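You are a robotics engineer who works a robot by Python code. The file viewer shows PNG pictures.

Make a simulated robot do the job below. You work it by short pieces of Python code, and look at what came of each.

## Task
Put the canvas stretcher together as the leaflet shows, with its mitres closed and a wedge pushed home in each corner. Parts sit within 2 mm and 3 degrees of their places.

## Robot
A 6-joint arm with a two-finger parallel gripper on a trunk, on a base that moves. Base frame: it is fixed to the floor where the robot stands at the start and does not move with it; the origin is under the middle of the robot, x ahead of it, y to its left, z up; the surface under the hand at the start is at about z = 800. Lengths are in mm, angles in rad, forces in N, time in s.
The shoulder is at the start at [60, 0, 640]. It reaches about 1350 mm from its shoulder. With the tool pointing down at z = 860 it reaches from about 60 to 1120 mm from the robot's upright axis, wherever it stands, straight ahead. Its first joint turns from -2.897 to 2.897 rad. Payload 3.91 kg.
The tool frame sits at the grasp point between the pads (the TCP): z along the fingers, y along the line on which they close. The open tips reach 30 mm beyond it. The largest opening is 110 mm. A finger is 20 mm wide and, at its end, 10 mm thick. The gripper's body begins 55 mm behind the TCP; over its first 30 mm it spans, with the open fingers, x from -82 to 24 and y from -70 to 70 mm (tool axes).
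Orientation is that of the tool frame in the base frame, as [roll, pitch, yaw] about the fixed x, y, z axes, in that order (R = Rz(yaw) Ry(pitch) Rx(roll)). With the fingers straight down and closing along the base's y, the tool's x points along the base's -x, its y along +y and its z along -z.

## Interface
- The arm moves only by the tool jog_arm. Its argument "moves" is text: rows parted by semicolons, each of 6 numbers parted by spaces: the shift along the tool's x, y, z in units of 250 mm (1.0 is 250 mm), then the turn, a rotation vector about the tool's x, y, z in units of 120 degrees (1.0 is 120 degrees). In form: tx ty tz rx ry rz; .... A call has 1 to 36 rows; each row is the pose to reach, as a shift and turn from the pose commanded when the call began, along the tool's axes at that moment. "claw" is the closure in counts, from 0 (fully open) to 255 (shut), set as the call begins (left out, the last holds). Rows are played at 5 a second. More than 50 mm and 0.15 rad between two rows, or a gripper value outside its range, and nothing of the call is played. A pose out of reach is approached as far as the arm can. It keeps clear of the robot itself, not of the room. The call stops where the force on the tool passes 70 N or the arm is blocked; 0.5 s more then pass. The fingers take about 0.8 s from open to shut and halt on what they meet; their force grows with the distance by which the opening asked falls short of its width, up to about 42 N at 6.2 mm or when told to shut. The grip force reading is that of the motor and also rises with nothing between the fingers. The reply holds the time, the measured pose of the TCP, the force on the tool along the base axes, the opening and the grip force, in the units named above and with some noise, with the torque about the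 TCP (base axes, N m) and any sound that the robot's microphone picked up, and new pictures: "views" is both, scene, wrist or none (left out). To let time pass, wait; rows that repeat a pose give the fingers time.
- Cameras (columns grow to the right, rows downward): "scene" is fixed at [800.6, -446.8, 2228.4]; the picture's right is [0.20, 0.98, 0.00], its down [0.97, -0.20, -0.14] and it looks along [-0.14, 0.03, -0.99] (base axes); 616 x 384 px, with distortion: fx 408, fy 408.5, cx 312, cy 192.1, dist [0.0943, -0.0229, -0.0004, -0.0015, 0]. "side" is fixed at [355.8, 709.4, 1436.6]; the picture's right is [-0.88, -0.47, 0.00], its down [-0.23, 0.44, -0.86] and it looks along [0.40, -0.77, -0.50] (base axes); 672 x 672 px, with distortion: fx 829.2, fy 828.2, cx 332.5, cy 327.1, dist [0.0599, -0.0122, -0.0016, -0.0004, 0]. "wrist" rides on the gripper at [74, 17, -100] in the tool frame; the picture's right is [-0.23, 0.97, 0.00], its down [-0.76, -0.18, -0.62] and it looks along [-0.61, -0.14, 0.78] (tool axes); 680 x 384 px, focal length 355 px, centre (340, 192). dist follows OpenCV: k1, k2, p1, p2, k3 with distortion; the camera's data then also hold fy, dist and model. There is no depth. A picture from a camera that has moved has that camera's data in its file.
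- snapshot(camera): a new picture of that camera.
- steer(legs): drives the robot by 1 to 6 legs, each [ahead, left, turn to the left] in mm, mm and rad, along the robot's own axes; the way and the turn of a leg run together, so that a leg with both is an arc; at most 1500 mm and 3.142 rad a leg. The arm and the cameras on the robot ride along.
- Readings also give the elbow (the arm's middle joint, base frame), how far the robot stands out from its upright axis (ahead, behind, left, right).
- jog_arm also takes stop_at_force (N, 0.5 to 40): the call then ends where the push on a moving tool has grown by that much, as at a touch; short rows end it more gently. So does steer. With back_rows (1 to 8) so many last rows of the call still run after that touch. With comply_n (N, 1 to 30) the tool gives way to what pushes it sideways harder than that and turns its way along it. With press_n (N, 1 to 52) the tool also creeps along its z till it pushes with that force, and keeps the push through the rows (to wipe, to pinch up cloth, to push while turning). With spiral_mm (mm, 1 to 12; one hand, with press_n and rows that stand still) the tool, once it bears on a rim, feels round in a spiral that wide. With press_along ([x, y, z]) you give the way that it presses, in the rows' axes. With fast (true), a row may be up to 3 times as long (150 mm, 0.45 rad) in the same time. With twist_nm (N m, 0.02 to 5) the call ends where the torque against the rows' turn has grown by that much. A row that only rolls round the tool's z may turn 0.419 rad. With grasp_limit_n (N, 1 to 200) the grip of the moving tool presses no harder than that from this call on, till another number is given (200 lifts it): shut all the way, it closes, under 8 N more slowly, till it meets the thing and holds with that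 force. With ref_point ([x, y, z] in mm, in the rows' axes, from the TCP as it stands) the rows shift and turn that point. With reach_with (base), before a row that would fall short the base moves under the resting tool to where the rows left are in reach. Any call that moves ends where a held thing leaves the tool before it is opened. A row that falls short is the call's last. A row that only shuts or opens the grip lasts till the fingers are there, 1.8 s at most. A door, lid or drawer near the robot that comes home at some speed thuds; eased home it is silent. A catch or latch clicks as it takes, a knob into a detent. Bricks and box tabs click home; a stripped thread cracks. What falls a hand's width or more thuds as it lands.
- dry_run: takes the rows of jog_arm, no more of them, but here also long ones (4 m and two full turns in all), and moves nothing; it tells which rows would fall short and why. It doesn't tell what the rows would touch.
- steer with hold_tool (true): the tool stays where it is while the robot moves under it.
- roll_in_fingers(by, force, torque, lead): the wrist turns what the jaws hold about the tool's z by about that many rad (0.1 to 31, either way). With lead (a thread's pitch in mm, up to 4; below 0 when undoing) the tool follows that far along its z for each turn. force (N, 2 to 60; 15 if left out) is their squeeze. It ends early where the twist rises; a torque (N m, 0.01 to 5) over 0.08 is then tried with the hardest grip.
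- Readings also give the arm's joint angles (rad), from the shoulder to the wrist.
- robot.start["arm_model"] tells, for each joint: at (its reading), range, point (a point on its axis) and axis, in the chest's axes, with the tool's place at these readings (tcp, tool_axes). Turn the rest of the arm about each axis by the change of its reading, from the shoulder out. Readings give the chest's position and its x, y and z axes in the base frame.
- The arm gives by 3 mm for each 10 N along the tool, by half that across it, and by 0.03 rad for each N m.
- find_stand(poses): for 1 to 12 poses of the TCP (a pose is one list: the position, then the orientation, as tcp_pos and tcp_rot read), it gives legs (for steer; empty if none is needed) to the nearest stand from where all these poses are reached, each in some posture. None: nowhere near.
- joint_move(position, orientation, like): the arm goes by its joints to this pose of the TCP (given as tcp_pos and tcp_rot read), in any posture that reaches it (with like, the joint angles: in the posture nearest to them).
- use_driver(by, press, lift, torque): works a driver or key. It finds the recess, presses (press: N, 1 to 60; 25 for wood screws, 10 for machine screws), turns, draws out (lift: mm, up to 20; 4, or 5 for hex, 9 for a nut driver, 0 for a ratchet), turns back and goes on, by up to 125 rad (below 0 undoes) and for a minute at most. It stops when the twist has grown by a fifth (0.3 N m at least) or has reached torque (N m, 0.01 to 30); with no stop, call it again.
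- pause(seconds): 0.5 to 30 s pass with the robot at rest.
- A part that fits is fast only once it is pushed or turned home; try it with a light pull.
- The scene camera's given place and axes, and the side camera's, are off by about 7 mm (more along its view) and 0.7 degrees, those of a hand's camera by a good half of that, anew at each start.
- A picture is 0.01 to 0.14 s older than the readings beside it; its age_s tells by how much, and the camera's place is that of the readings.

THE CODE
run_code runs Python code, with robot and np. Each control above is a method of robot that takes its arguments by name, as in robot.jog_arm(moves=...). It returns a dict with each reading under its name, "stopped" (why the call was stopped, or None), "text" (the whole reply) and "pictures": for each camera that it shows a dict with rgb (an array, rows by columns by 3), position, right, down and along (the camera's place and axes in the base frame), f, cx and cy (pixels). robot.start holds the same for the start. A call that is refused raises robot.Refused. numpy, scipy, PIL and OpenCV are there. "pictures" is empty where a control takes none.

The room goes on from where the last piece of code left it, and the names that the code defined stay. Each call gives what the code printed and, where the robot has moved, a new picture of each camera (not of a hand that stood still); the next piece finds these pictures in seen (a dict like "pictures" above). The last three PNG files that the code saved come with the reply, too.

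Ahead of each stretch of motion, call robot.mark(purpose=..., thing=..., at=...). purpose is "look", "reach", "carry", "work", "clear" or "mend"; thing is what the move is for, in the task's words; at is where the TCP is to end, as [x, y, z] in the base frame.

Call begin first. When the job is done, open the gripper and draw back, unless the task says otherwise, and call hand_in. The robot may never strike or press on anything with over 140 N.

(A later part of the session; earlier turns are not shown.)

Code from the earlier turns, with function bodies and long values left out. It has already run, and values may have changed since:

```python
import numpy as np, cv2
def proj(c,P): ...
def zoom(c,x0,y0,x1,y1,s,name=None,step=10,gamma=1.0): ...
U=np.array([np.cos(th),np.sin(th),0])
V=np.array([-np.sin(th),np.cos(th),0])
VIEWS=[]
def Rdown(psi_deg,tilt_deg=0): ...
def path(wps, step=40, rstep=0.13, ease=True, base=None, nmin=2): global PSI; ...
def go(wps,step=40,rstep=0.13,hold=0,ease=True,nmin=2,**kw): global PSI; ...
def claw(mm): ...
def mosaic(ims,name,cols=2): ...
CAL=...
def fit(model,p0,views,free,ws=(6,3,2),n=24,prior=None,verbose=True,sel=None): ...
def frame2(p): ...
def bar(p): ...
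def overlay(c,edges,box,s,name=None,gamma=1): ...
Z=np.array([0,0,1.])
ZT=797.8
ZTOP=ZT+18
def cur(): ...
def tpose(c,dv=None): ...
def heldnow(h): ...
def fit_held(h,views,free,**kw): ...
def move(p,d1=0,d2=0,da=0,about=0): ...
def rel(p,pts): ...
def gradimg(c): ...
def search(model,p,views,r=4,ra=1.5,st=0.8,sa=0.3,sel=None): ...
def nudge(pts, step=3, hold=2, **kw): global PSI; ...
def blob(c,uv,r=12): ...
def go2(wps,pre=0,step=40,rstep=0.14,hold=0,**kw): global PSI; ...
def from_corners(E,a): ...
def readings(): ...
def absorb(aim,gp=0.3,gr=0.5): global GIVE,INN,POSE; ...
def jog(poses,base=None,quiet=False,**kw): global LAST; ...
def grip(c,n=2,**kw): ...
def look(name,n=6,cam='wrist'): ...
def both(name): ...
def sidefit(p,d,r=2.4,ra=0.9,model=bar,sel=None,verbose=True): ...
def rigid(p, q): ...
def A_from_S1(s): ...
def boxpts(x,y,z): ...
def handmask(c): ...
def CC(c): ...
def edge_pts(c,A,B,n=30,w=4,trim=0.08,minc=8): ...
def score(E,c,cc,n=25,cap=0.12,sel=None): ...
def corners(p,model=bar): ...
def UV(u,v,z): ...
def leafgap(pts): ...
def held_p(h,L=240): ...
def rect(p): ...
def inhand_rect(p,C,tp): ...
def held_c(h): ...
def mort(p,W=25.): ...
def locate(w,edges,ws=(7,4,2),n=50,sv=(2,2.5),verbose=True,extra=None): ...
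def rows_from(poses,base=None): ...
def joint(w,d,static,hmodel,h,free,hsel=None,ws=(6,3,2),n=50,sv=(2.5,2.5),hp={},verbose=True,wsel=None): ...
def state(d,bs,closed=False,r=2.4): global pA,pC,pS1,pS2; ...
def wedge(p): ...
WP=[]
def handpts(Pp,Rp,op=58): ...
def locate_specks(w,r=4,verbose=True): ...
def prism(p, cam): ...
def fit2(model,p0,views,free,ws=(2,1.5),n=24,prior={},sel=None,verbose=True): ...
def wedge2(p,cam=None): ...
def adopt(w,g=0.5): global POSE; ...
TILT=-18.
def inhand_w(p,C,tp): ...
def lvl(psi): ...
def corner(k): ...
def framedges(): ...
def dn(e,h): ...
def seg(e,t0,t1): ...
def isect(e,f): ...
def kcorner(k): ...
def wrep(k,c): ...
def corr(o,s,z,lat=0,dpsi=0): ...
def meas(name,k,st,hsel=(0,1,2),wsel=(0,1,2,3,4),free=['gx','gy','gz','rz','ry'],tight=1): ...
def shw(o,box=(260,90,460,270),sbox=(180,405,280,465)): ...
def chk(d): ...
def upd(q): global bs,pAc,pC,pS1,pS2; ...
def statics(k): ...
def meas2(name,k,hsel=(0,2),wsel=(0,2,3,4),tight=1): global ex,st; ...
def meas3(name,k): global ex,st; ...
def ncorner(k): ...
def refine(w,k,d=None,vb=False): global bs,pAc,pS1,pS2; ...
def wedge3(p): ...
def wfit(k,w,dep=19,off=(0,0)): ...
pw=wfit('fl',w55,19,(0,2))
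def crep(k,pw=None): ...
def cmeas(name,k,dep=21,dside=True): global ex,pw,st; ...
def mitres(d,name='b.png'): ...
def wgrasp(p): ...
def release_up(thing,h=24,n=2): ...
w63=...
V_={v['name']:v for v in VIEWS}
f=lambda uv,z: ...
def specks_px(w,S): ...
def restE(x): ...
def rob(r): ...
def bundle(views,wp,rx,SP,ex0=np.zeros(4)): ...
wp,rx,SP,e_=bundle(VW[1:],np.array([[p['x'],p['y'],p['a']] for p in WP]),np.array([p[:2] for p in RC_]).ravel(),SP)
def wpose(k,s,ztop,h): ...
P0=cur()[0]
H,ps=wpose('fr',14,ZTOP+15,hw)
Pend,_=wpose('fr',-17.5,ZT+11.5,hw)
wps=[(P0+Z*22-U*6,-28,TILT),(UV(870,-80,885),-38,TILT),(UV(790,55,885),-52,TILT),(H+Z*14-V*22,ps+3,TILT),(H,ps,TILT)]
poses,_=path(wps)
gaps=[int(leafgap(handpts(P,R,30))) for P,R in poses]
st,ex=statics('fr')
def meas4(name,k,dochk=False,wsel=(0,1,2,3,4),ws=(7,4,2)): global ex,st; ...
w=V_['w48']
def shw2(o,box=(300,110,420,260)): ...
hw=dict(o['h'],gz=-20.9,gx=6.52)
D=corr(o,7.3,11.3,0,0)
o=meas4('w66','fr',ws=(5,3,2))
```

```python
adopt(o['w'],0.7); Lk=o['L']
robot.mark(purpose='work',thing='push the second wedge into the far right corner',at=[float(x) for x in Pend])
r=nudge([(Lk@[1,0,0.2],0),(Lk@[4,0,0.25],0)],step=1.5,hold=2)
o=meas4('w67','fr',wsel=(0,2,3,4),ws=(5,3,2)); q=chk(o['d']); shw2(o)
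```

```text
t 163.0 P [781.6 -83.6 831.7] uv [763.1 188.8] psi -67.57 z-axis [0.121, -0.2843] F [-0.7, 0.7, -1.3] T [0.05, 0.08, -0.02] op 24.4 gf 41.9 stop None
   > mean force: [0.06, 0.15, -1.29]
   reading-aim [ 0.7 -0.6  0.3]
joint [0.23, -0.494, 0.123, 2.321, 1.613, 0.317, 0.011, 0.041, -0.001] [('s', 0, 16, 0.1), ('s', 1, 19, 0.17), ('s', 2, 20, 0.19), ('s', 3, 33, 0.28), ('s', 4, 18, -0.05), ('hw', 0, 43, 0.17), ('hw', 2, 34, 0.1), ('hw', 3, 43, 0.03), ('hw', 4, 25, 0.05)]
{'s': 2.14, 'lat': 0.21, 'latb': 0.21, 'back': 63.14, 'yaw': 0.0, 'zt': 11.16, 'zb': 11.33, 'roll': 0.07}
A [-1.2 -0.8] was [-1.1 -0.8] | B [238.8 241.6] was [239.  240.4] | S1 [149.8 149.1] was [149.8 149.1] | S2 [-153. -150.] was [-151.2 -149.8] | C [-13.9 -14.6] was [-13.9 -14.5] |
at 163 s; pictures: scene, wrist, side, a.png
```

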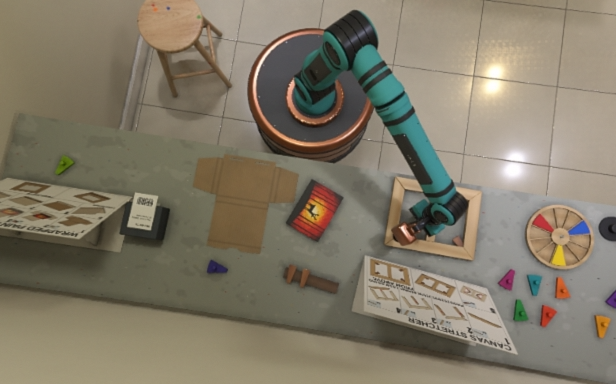

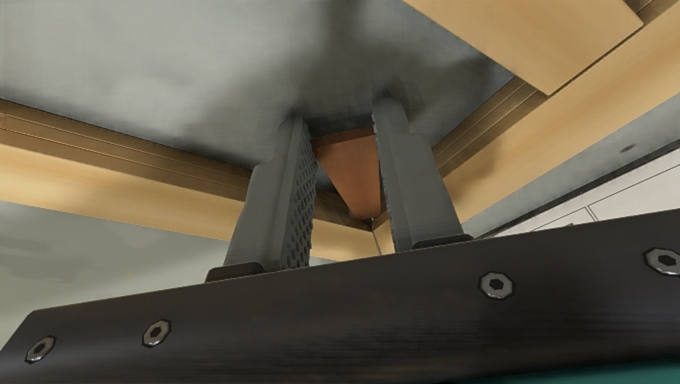

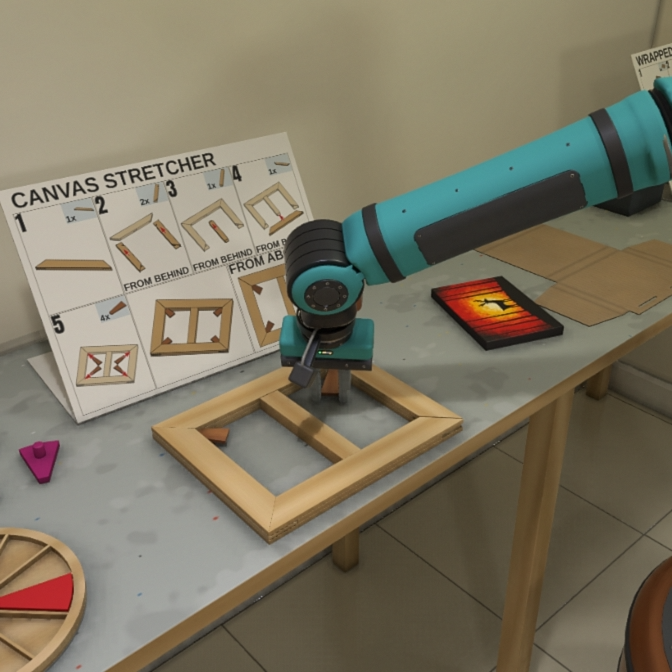

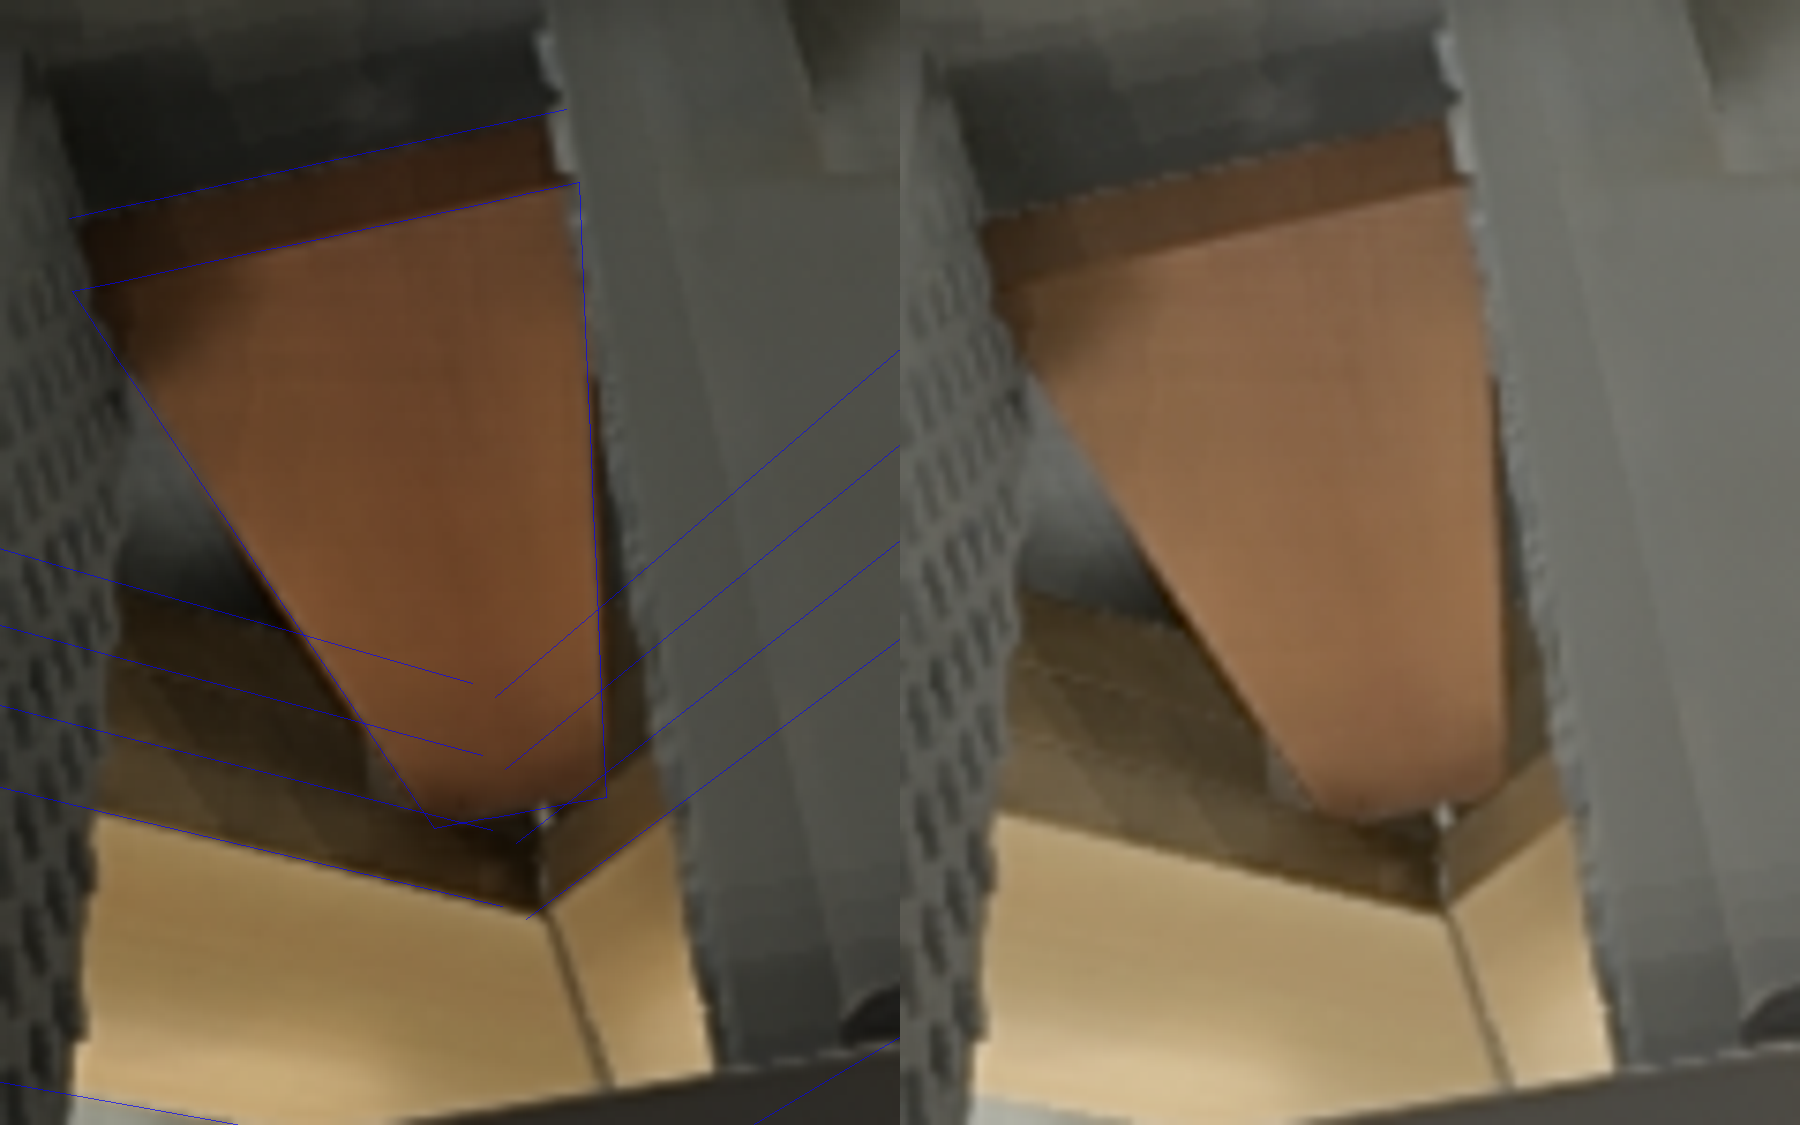

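```python
upd(q); st,ex=statics('fr')
w,d=o['w'],o['d']
h,c=joint(w,d,st,inhand_w,hw,['gx','gy','rz'],hsel=(),wsel=(0,2,3,4),ws=(5,3,2),hp={'gx':.3,'gy':.2,'rz':0.005}); wrep('fr',c)
r=nudge([(Lk@[0,0,-0.75],0)],step=1.5,hold=4)
o=meas4('w68','fr',dochk=True,wsel=(0,2,3,4),ws=(5,3,2))
V_={v['name']:v for v in VIEWS}
box=(340,195,395,245)
mosaic([zoom(V_[n],*box,15,None,0,0.6) for n in ('w66','w67','w68')]+[overlay(o['w'],st+ex+inhand_w(o['h'],CAL,tpose(o['w'])),box,15)],'a.png')
```

```text
joint [-0.235, 0.233, 0.587, -1.264, -0.469, -0.455, 0.011, 0.041, -0.001] [('s', 0, 16, -0.11), ('s', 1, 19, -0.04), ('s', 2, 20, -0.03), ('s', 3, 33, -0.03), ('s', 4, 18, 0.02), ('hw', 0, 43, 0.17), ('hw', 2, 34, 0.1), ('hw', 3, 43, 0.03), ('hw', 4, 25, 0.05)]
{'s': 4.24, 'lat': 0.4, 'latb': 0.37, 'back': 65.24, 'yaw': 0.02, 'zt': 11.84, 'zb': 11.93, 'roll': 0.07}
t 164.1 P [781.7 -83.6 831. ] uv [763.2 188.8] psi -67.58 z-axis [0.1212, -0.2852] F [-1.3, -0.4, -0.1] T [-0.02, -0.02, 0.0] op 24.4 gf 41.8 stop None
   > mean force: [-0.23, 0.11, -0.07]
   reading-aim [0.4 0.  0.1]
A [-1.2 -0.8] was [-1.2 -0.8] | B [238.8 241.7] was [238.8 241.6] | S1 [149.8 149.1] was [149.8 149.1] | S2 [-152.8 -150. ] was [-153. -150.] | C [-13.9 -14.6] was [-13.9 -14.6] | 
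joint [-0.682, -0.155, 0.726, 0.594, -0.105, 0.84, 0.008, 0.078, -0.003] [('s', 0, 15, -0.11), ('s', 1, 20, -0.08), ('s', 2, 21, -0.31), ('s', 3, 32, -0.22), ('s', 4, 18, 0.07), ('hw', 0, 43, 0.23), ('hw', 2, 34, 0.25), ('hw', 3, 39, 0.05), ('hw', 4, 19, 0.05)]
{'s': 4.53, 'lat': -0.32, 'latb': -0.22, 'back': 65.53, 'yaw': -0.09, 'zt': 11.65, 'zb': 11.62, 'roll': 0.09}
at 164 s; pictures: scene, wrist, side, a.png
```

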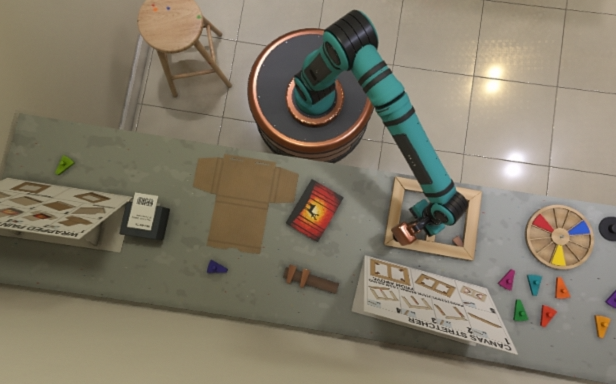

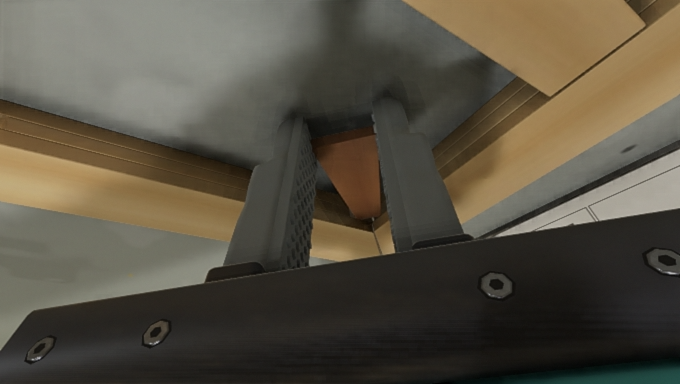

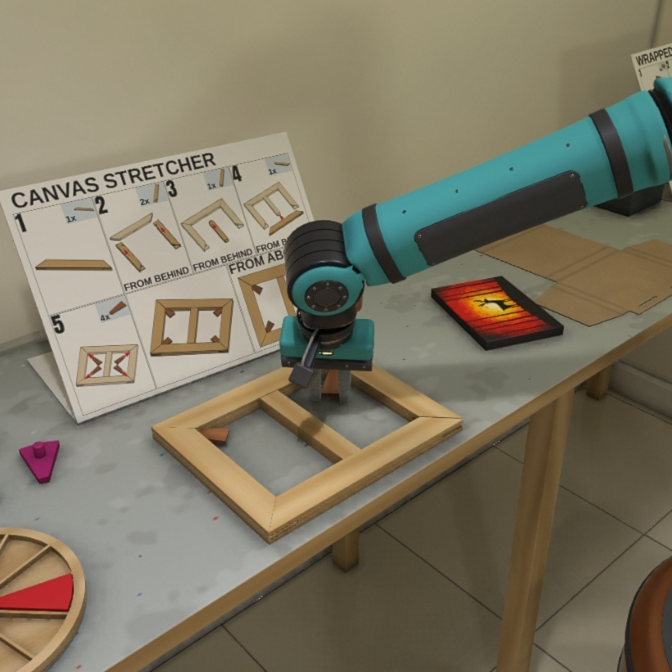

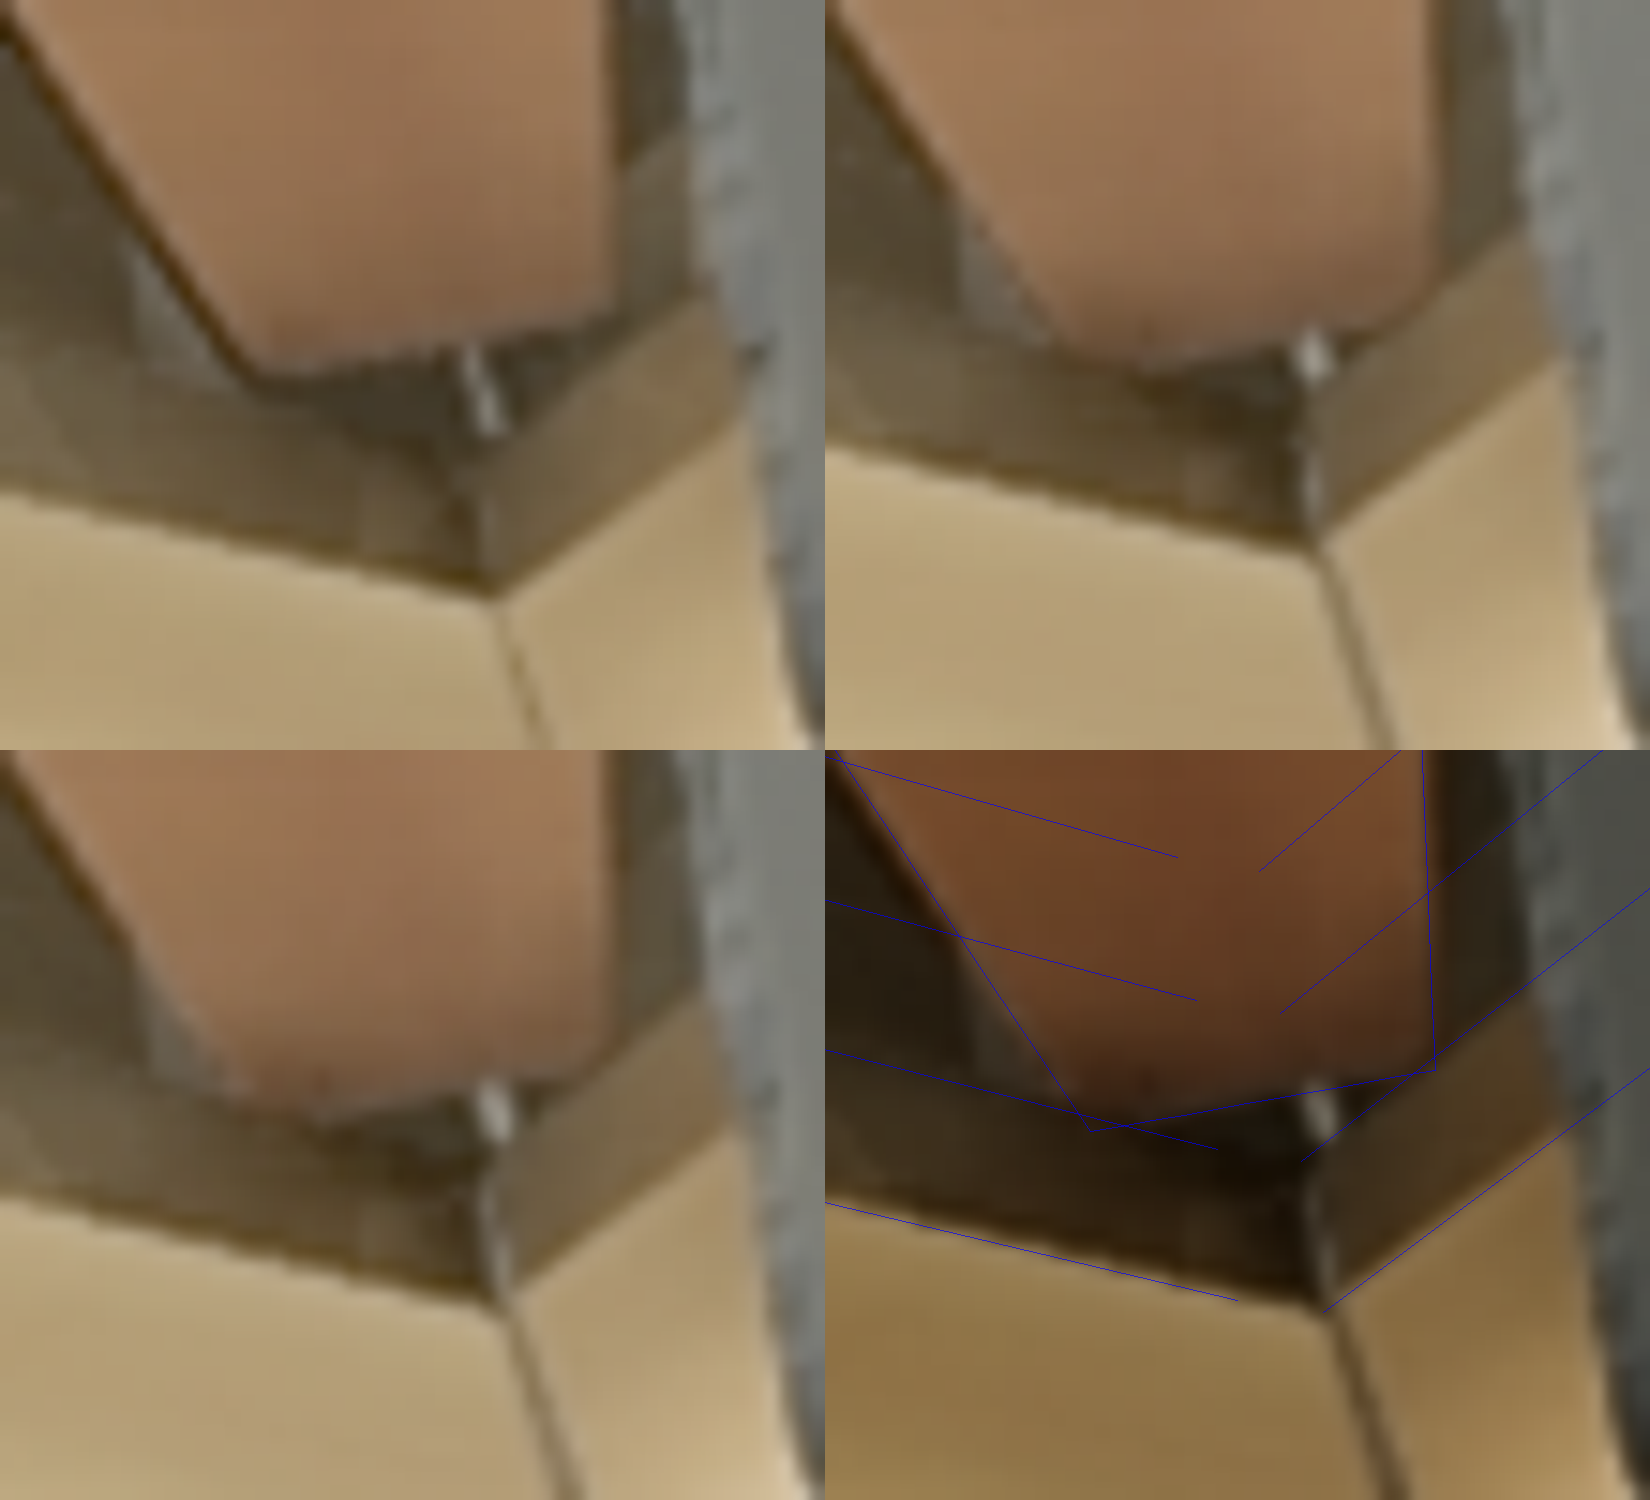

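```python
adopt(o['w'],0.7)
r=nudge([(Lk@[1.5,0,-0.35],0),(Lk@[10,0,-0.45],0)],step=2.5,hold=3)
o=meas4('w69','fr',dochk=True,wsel=(3,4),ws=(5,3,2)); shw2(o)
```

```text
t 165.8 P [785.3 -92.8 831.5] uv [769.7 181.4] psi -67.57 z-axis [0.1211, -0.2857] F [0.0, -0.4, 0.5] T [0.04, -0.03, -0.01] op 24.4 gf 42.1 stop None
   > mean force: [0.14, 0.15, 0.15]
   reading-aim [0.2 0.1 1.4]
A [-1.2 -0.8] was [-1.2 -0.8] | B [238.8 241.7] was [238.8 241.7] | S1 [149.8 149.1] was [149.8 149.1] | S2 [-152.9 -149.9] was [-152.8 -150. ] | C [-13.9 -14.6] was [-13.9 -14.6] | 
joint [0.062, -0.1, 0.305, 0.288, -0.077, 0.953, -0.003, -0.0, 0.001] [('s', 0, 16, -0.14), ('s', 1, 18, -0.12), ('s', 2, 23, -0.28), ('s', 3, 32, -0.21), ('s', 4, 12, 0.07), ('hw', 3, 37, 0.02), ('hw', 4, 25, 0.02)]
{'s': -5.62, 'lat': 0.23, 'latb': 0.05, 'back': 55.38, 'yaw': 0.17, 'zt': 11.74, 'zb': 11.67, 'roll': 0.08}
at 166 s; pictures: scene, wrist, side, a.png
```

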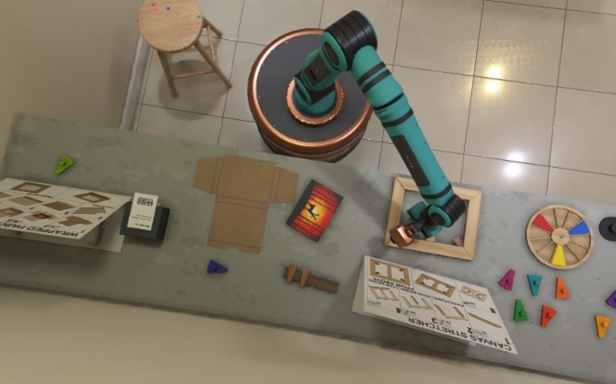

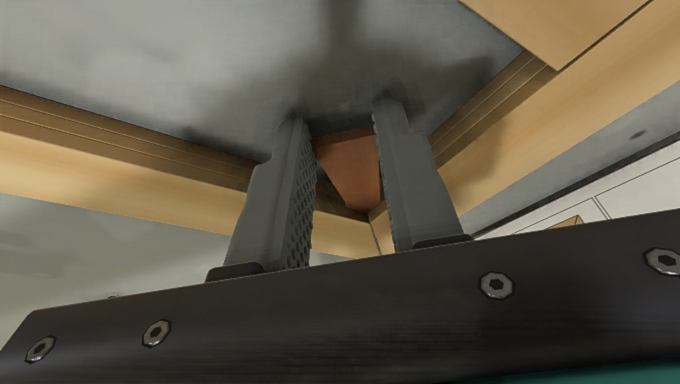

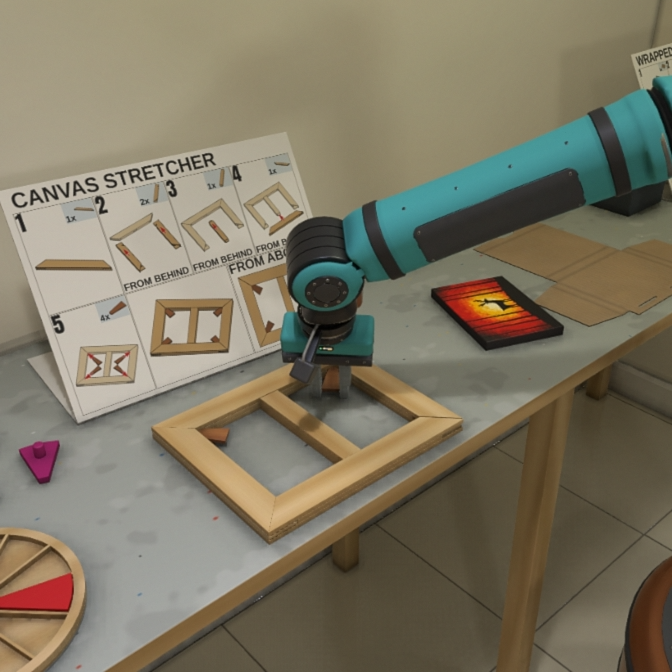

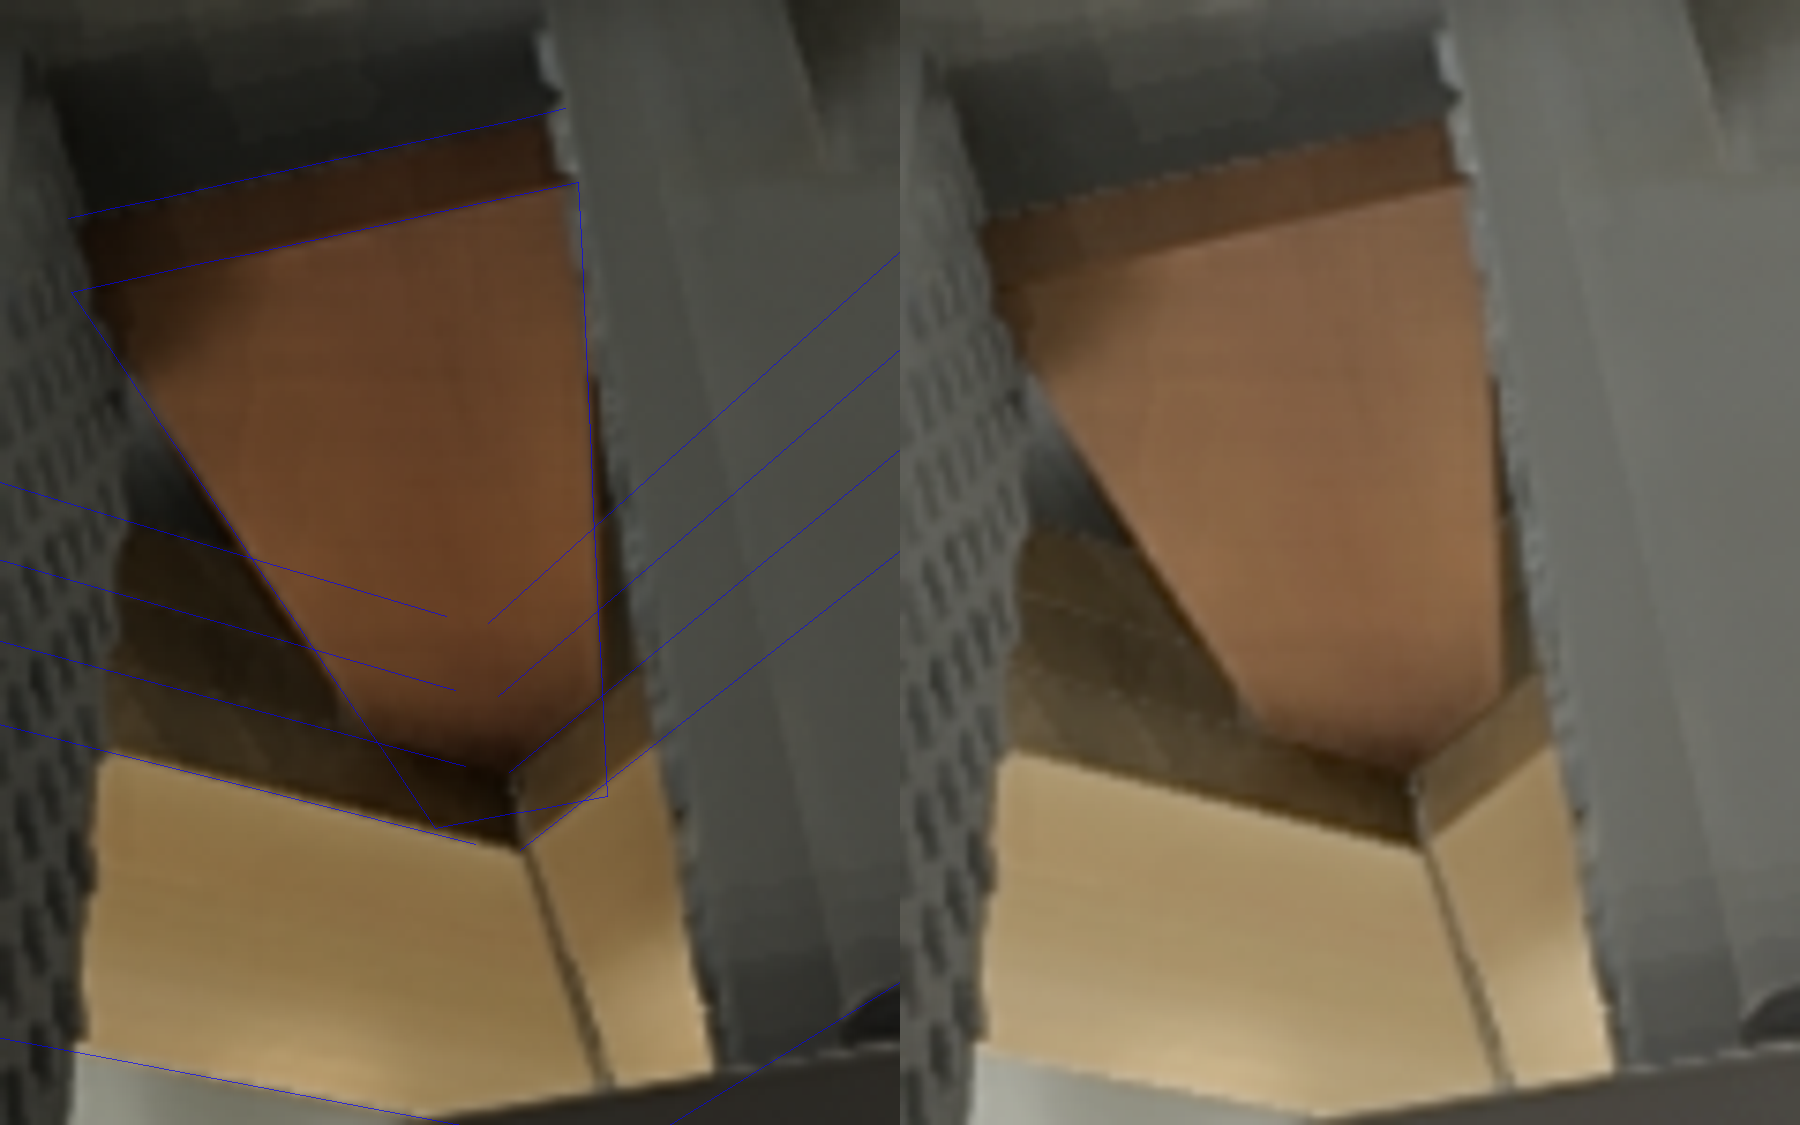

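```python
adopt(o['w'],0.7)
r=nudge([(Lk@[2.5,-0.3,-0.35],0),(Lk@[11,-0.6,-0.7],0)],step=2.8,hold=2)
o=meas4('w70','fr',dochk=True,wsel=(3,4),ws=(5,3,2)); shw2(o)
```

```text
t 167.3 P [ 789.3 -103.2  831.1] uv [777. 173.] psi -67.57 z-axis [0.122, -0.2865] F [-0.8, 0.7, 0.7] T [-0.02, 0.04, -0.02] op 24.4 gf 41.9 stop None
   > mean force: [0.06, 1.19, 1.39]
   reading-aim [0.4 0.1 0.4]
A [-1.2 -0.8] was [-1.2 -0.8] | B [238.8 241.6] was [238.8 241.7] | S1 [149.8 149.1] was [149.8 149.1] | S2 [-153.7 -149.8] was [-152.9 -149.9] | C [-13.9 -14.7] was [-13.9 -14.6] | 
joint [-0.299, 0.235, -0.381, 0.891, 0.354, 1.529, 0.01, 0.0, 0.002] [('s', 0, 15, -0.18), ('s', 1, 16, -0.17), ('s', 2, 24, -0.31), ('s', 3, 29, -0.24), ('s', 4, 5, 0.17), ('hw', 3, 42, 0.05), ('hw', 4, 13, -0.06)]
{'s': -15.87, 'lat': 0.2, 'latb': -0.19, 'back': 45.13, 'yaw': 0.36, 'zt': 11.14, 'zb': 11.04, 'roll': 0.08}
at 167 s; pictures: scene, wrist, side, a.png
```

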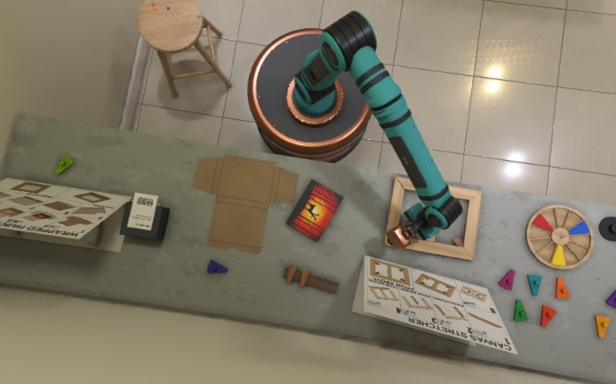

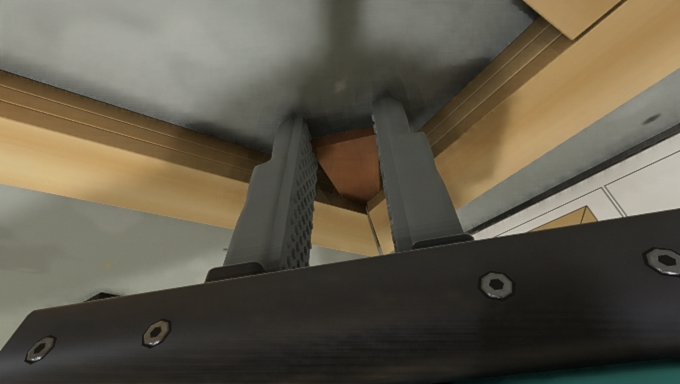

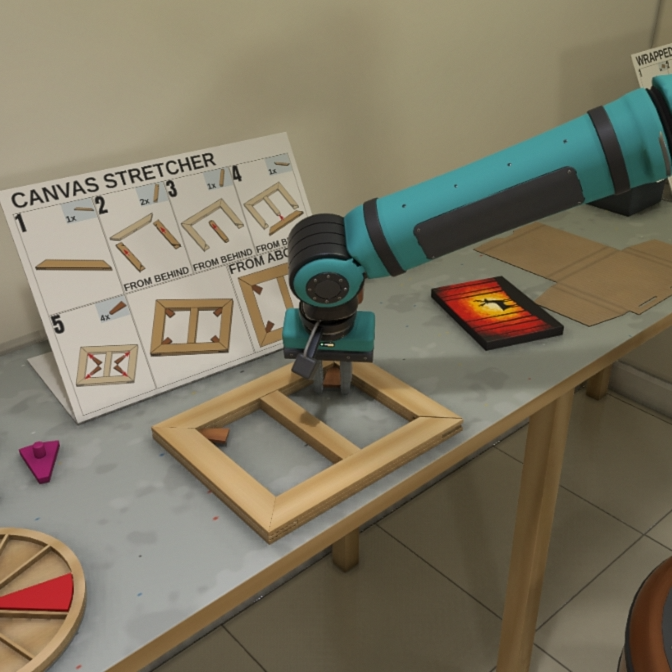

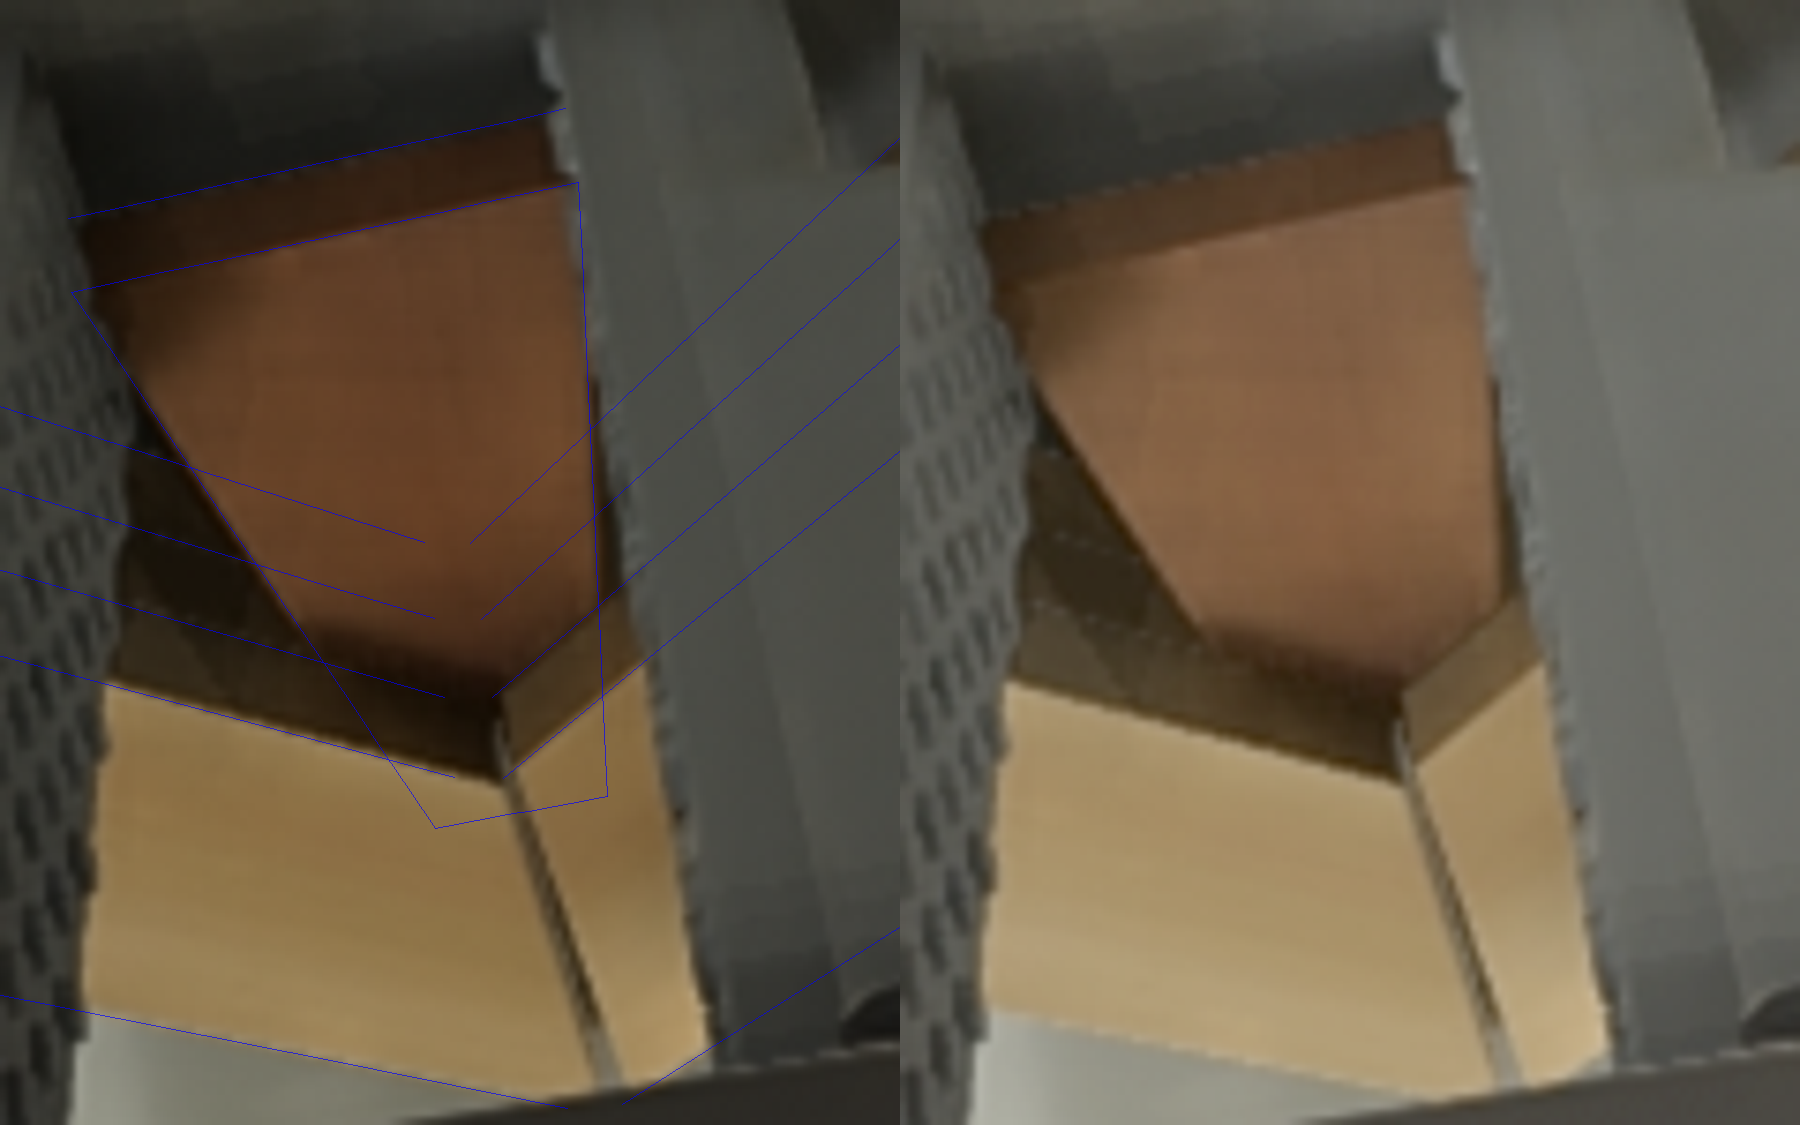

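```python
adopt(o['w'],0.7)
K,ps=kcorner('fr'); Kn,psn=ncorner('fr'); Lk=lvl(psn); print(((K-Kn)@Lk).round(1))
P0,R0=cur()
def pinchpose(K,ps,side,tl,al,zt=3.0):
    # TCP so that the pads' middle at wedge height lies on the diagonal; zt: height of the lowest finger corner
    t=np.radians(-tl); h=30*np.cos(t)+10*np.sin(t)+zt; P=K+lvl(ps)[:,0]*al-lvl(ps+side)[:,0]*(h-9)*np.tan(t); P[2]=ZT+h; return P
for tl in (0,-10,-18):
    Hc=pinchpose(K,ps,90,tl,4.3)+Z*22
    wps=[((P0+Hc)/2*[1,1,0]+Z*864-U*6,-22,(TILT+tl)/2),(Hc,ps+90,tl)]
    poses,_=path(wps,base=(P0+Z*22,R0))
    print(tl,[int(leafgap(handpts(P,R,110))) for P,R in poses], leafgap(handpts(Hc-Z*22,Rdown(ps+90,tl),110)).round(0))
```

```text
[ 3.7 -0.8  0. ]
0 [99, 94, 88, 82, 78, 75, 69, 59, 51, 45, 40, 37, 36, 35] 23.0
-10 [99, 97, 92, 89, 87, 87, 82, 75, 69, 64, 61, 59, 58, 55] 43.0
-18 [99, 99, 96, 95, 95, 96, 94, 88, 84, 81, 78, 72, 62, 57] 45.0
at 167 s; pictures: none, as the robot has not moved
```

```python
def letgo(thing,L):
    P0,R0=cur(); robot.mark(purpose='clear',thing=thing,at=[float(x) for x in P0+Z*22-L[:,0]*4])
    return jog([(P0,R0)]*2+[(P0+Z*3-L[:,0]*1,R0),(P0+Z*11-L[:,0]*3,R0),(P0+Z*22-L[:,0]*4,R0)],claw=claw(31))
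PT=-10
r=letgo('second wedge',Lk)
Pp=pinchpose(K,ps,90,PT,4.6); Hc=Pp+Z*22
robot.mark(purpose='reach',thing='second wedge and its corner, to press the wedge home',at=[float(x) for x in Pp])
r=go([((P0+Hc)/2*[1,1,0]+Z*864-U*6,-22,-14),(Hc,ps+90,PT)],claw=0,hold=1)
def refine(w,k,vb=False):
    # along-bar shift from the mitre edges, looking a little inside each bar's own face
    Lb='bs' if k[0]=='f' else 'pAc'; Sb='pS1' if k[1]=='l' else 'pS2'; K,ps=kcorner(k); L=lvl(ps); c=CC(w)
    al=np.linspace(6,46,60); la=np.arange(-7,7.01,0.1)
    q=proj(c,K+al[:,None,None]*L[:,0]+la[None,:,None]*L[:,1]).astype(np.float32)
    im=cv2.remap(w['rgb'].astype(np.float32),q[...,0],q[...,1],cv2.INTER_LINEAR).sum(2); pr=np.median(im/np.percentile(im,80,axis=1,keepdims=True),0)
    j=pr.argmin(); lv=[(pr[j]+pr[:12].mean())/2,(pr[j]+pr[-12:].mean())/2]
    a=j
    while a>0 and pr[a]<lv[0]: a-=1
    b=j
    while b<len(la)-1 and pr[b]<lv[1]: b+=1
    area=np.clip(np.interp(la,[la[6],la[-6]],[pr[:12].mean(),pr[-12:].mean()])-pr,0,None)[max(0,j-25):j+25].sum()*0.1
    e=[la[a],la[b]]
    if e[1]-e[0]<1.2: m=np.mean(e); g=min(e[1]-e[0],area/0.6); e=[m-g/2,m+g/2]
    print('mitre gap %.2f (dark area %.2f) at lat %.2f'%(e[1]-e[0],area,np.mean(e)))
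    for n in (Lb,Sb):
        p=globals()[n]; O,e1,e2=frame2(p); E=bar(p); mi=1 if np.linalg.norm(E[1][1]-K)<np.linalg.norm(E[3][0]-K) else 3
        mid=(E[mi][0]+E[mi][1])/2; tgt=e[1] if (O-K)@L[:,1]>0 else e[0]
        globals()[n]=move(p,0,(tgt-(mid-K)@L[:,1])/(e2@L[:,1]))
w71,d71=cmeas('w71','fr',16)
overlay(w71,framedges()+wedge(pw),(0,0,680,384),2.5,'b.png')
```

```text
t 169.1 P [787.7 -99.8 853. ] uv [774.3 175.6] psi -67.51 z-axis [0.1213, -0.2869] F [-0.8, 0.4, -0.1] T [0.0, 0.0, -0.01] op 31.5 gf 0.1 stop None
   reading-aim [ 0.6 -1.5  0.4]
t 172.7 P [ 806.9 -156.5  855.2] uv [811.8 128.9] psi 23.23 z-axis [0.1603, 0.0687] F [-0.2, -0.6, 1.1] T [0.0, -0.02, -0.02] op 110.0 gf 0.1 stop None
   reading-aim [-1.  -0.3 -1.2]
A [-1.1 -0.8] was [-1.2 -0.8] | B [238.9 241.2] was [238.8 241.6] | S1 [149.8 149.1] was [149.8 149.1] | S2 [-153.8 -149.7] was [-153.7 -149.8] | C [-14.  -14.7] was [-13.9 -14.7] | 
locate [-0.7 -0.5 -1.   2.8  0.8 -0.9] [(0, 24, -0.04), (1, 28, -0.08), (2, 13, 0.01), (3, 14, -0.03), (4, 9, 0.02), (5, 4, -0.01)]
mitre gap 1.70 (dark area 1.43) at lat 1.05
{'x': 791.5, 'y': -109.87, 'z': 809.83, 'a': -66.56, 'L': 61.0, 'W': 26.0, 'T': 12.0}
   [(0, 0, 30, -0.13), (0, 1, 30, -0.17), (0, 2, 30, -0.07)]
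long inner,tip (along,lat): [[1.9, 0.5], [55.6, 0.9]]
short inner,tip (along,lat): [[4.0, -0.6], [57.8, -1.5]]
wedge back,tip [[-40.7, -1.1], [20.3, -1.2]]
tcp [ 8.3 -6.4 37. ] 54.9 23.15
A [[-1.1, -150.4], [-0.8, 149.6], [37.2, 111.6], [36.9, -112.4]]
B [[238.9, 149.3], [241.2, -150.7], [202.9, -113.0], [201.2, 111.0]]
S1 [[-0.4, 149.8], [239.6, 149.1], [201.5, 111.2], [37.5, 111.7]]
S2 [[241.0, -153.9], [1.0, -149.7], [39.7, -112.4], [203.6, -115.2]]
at 173 s; pictures: scene, wrist, side, a.png, b.png
```

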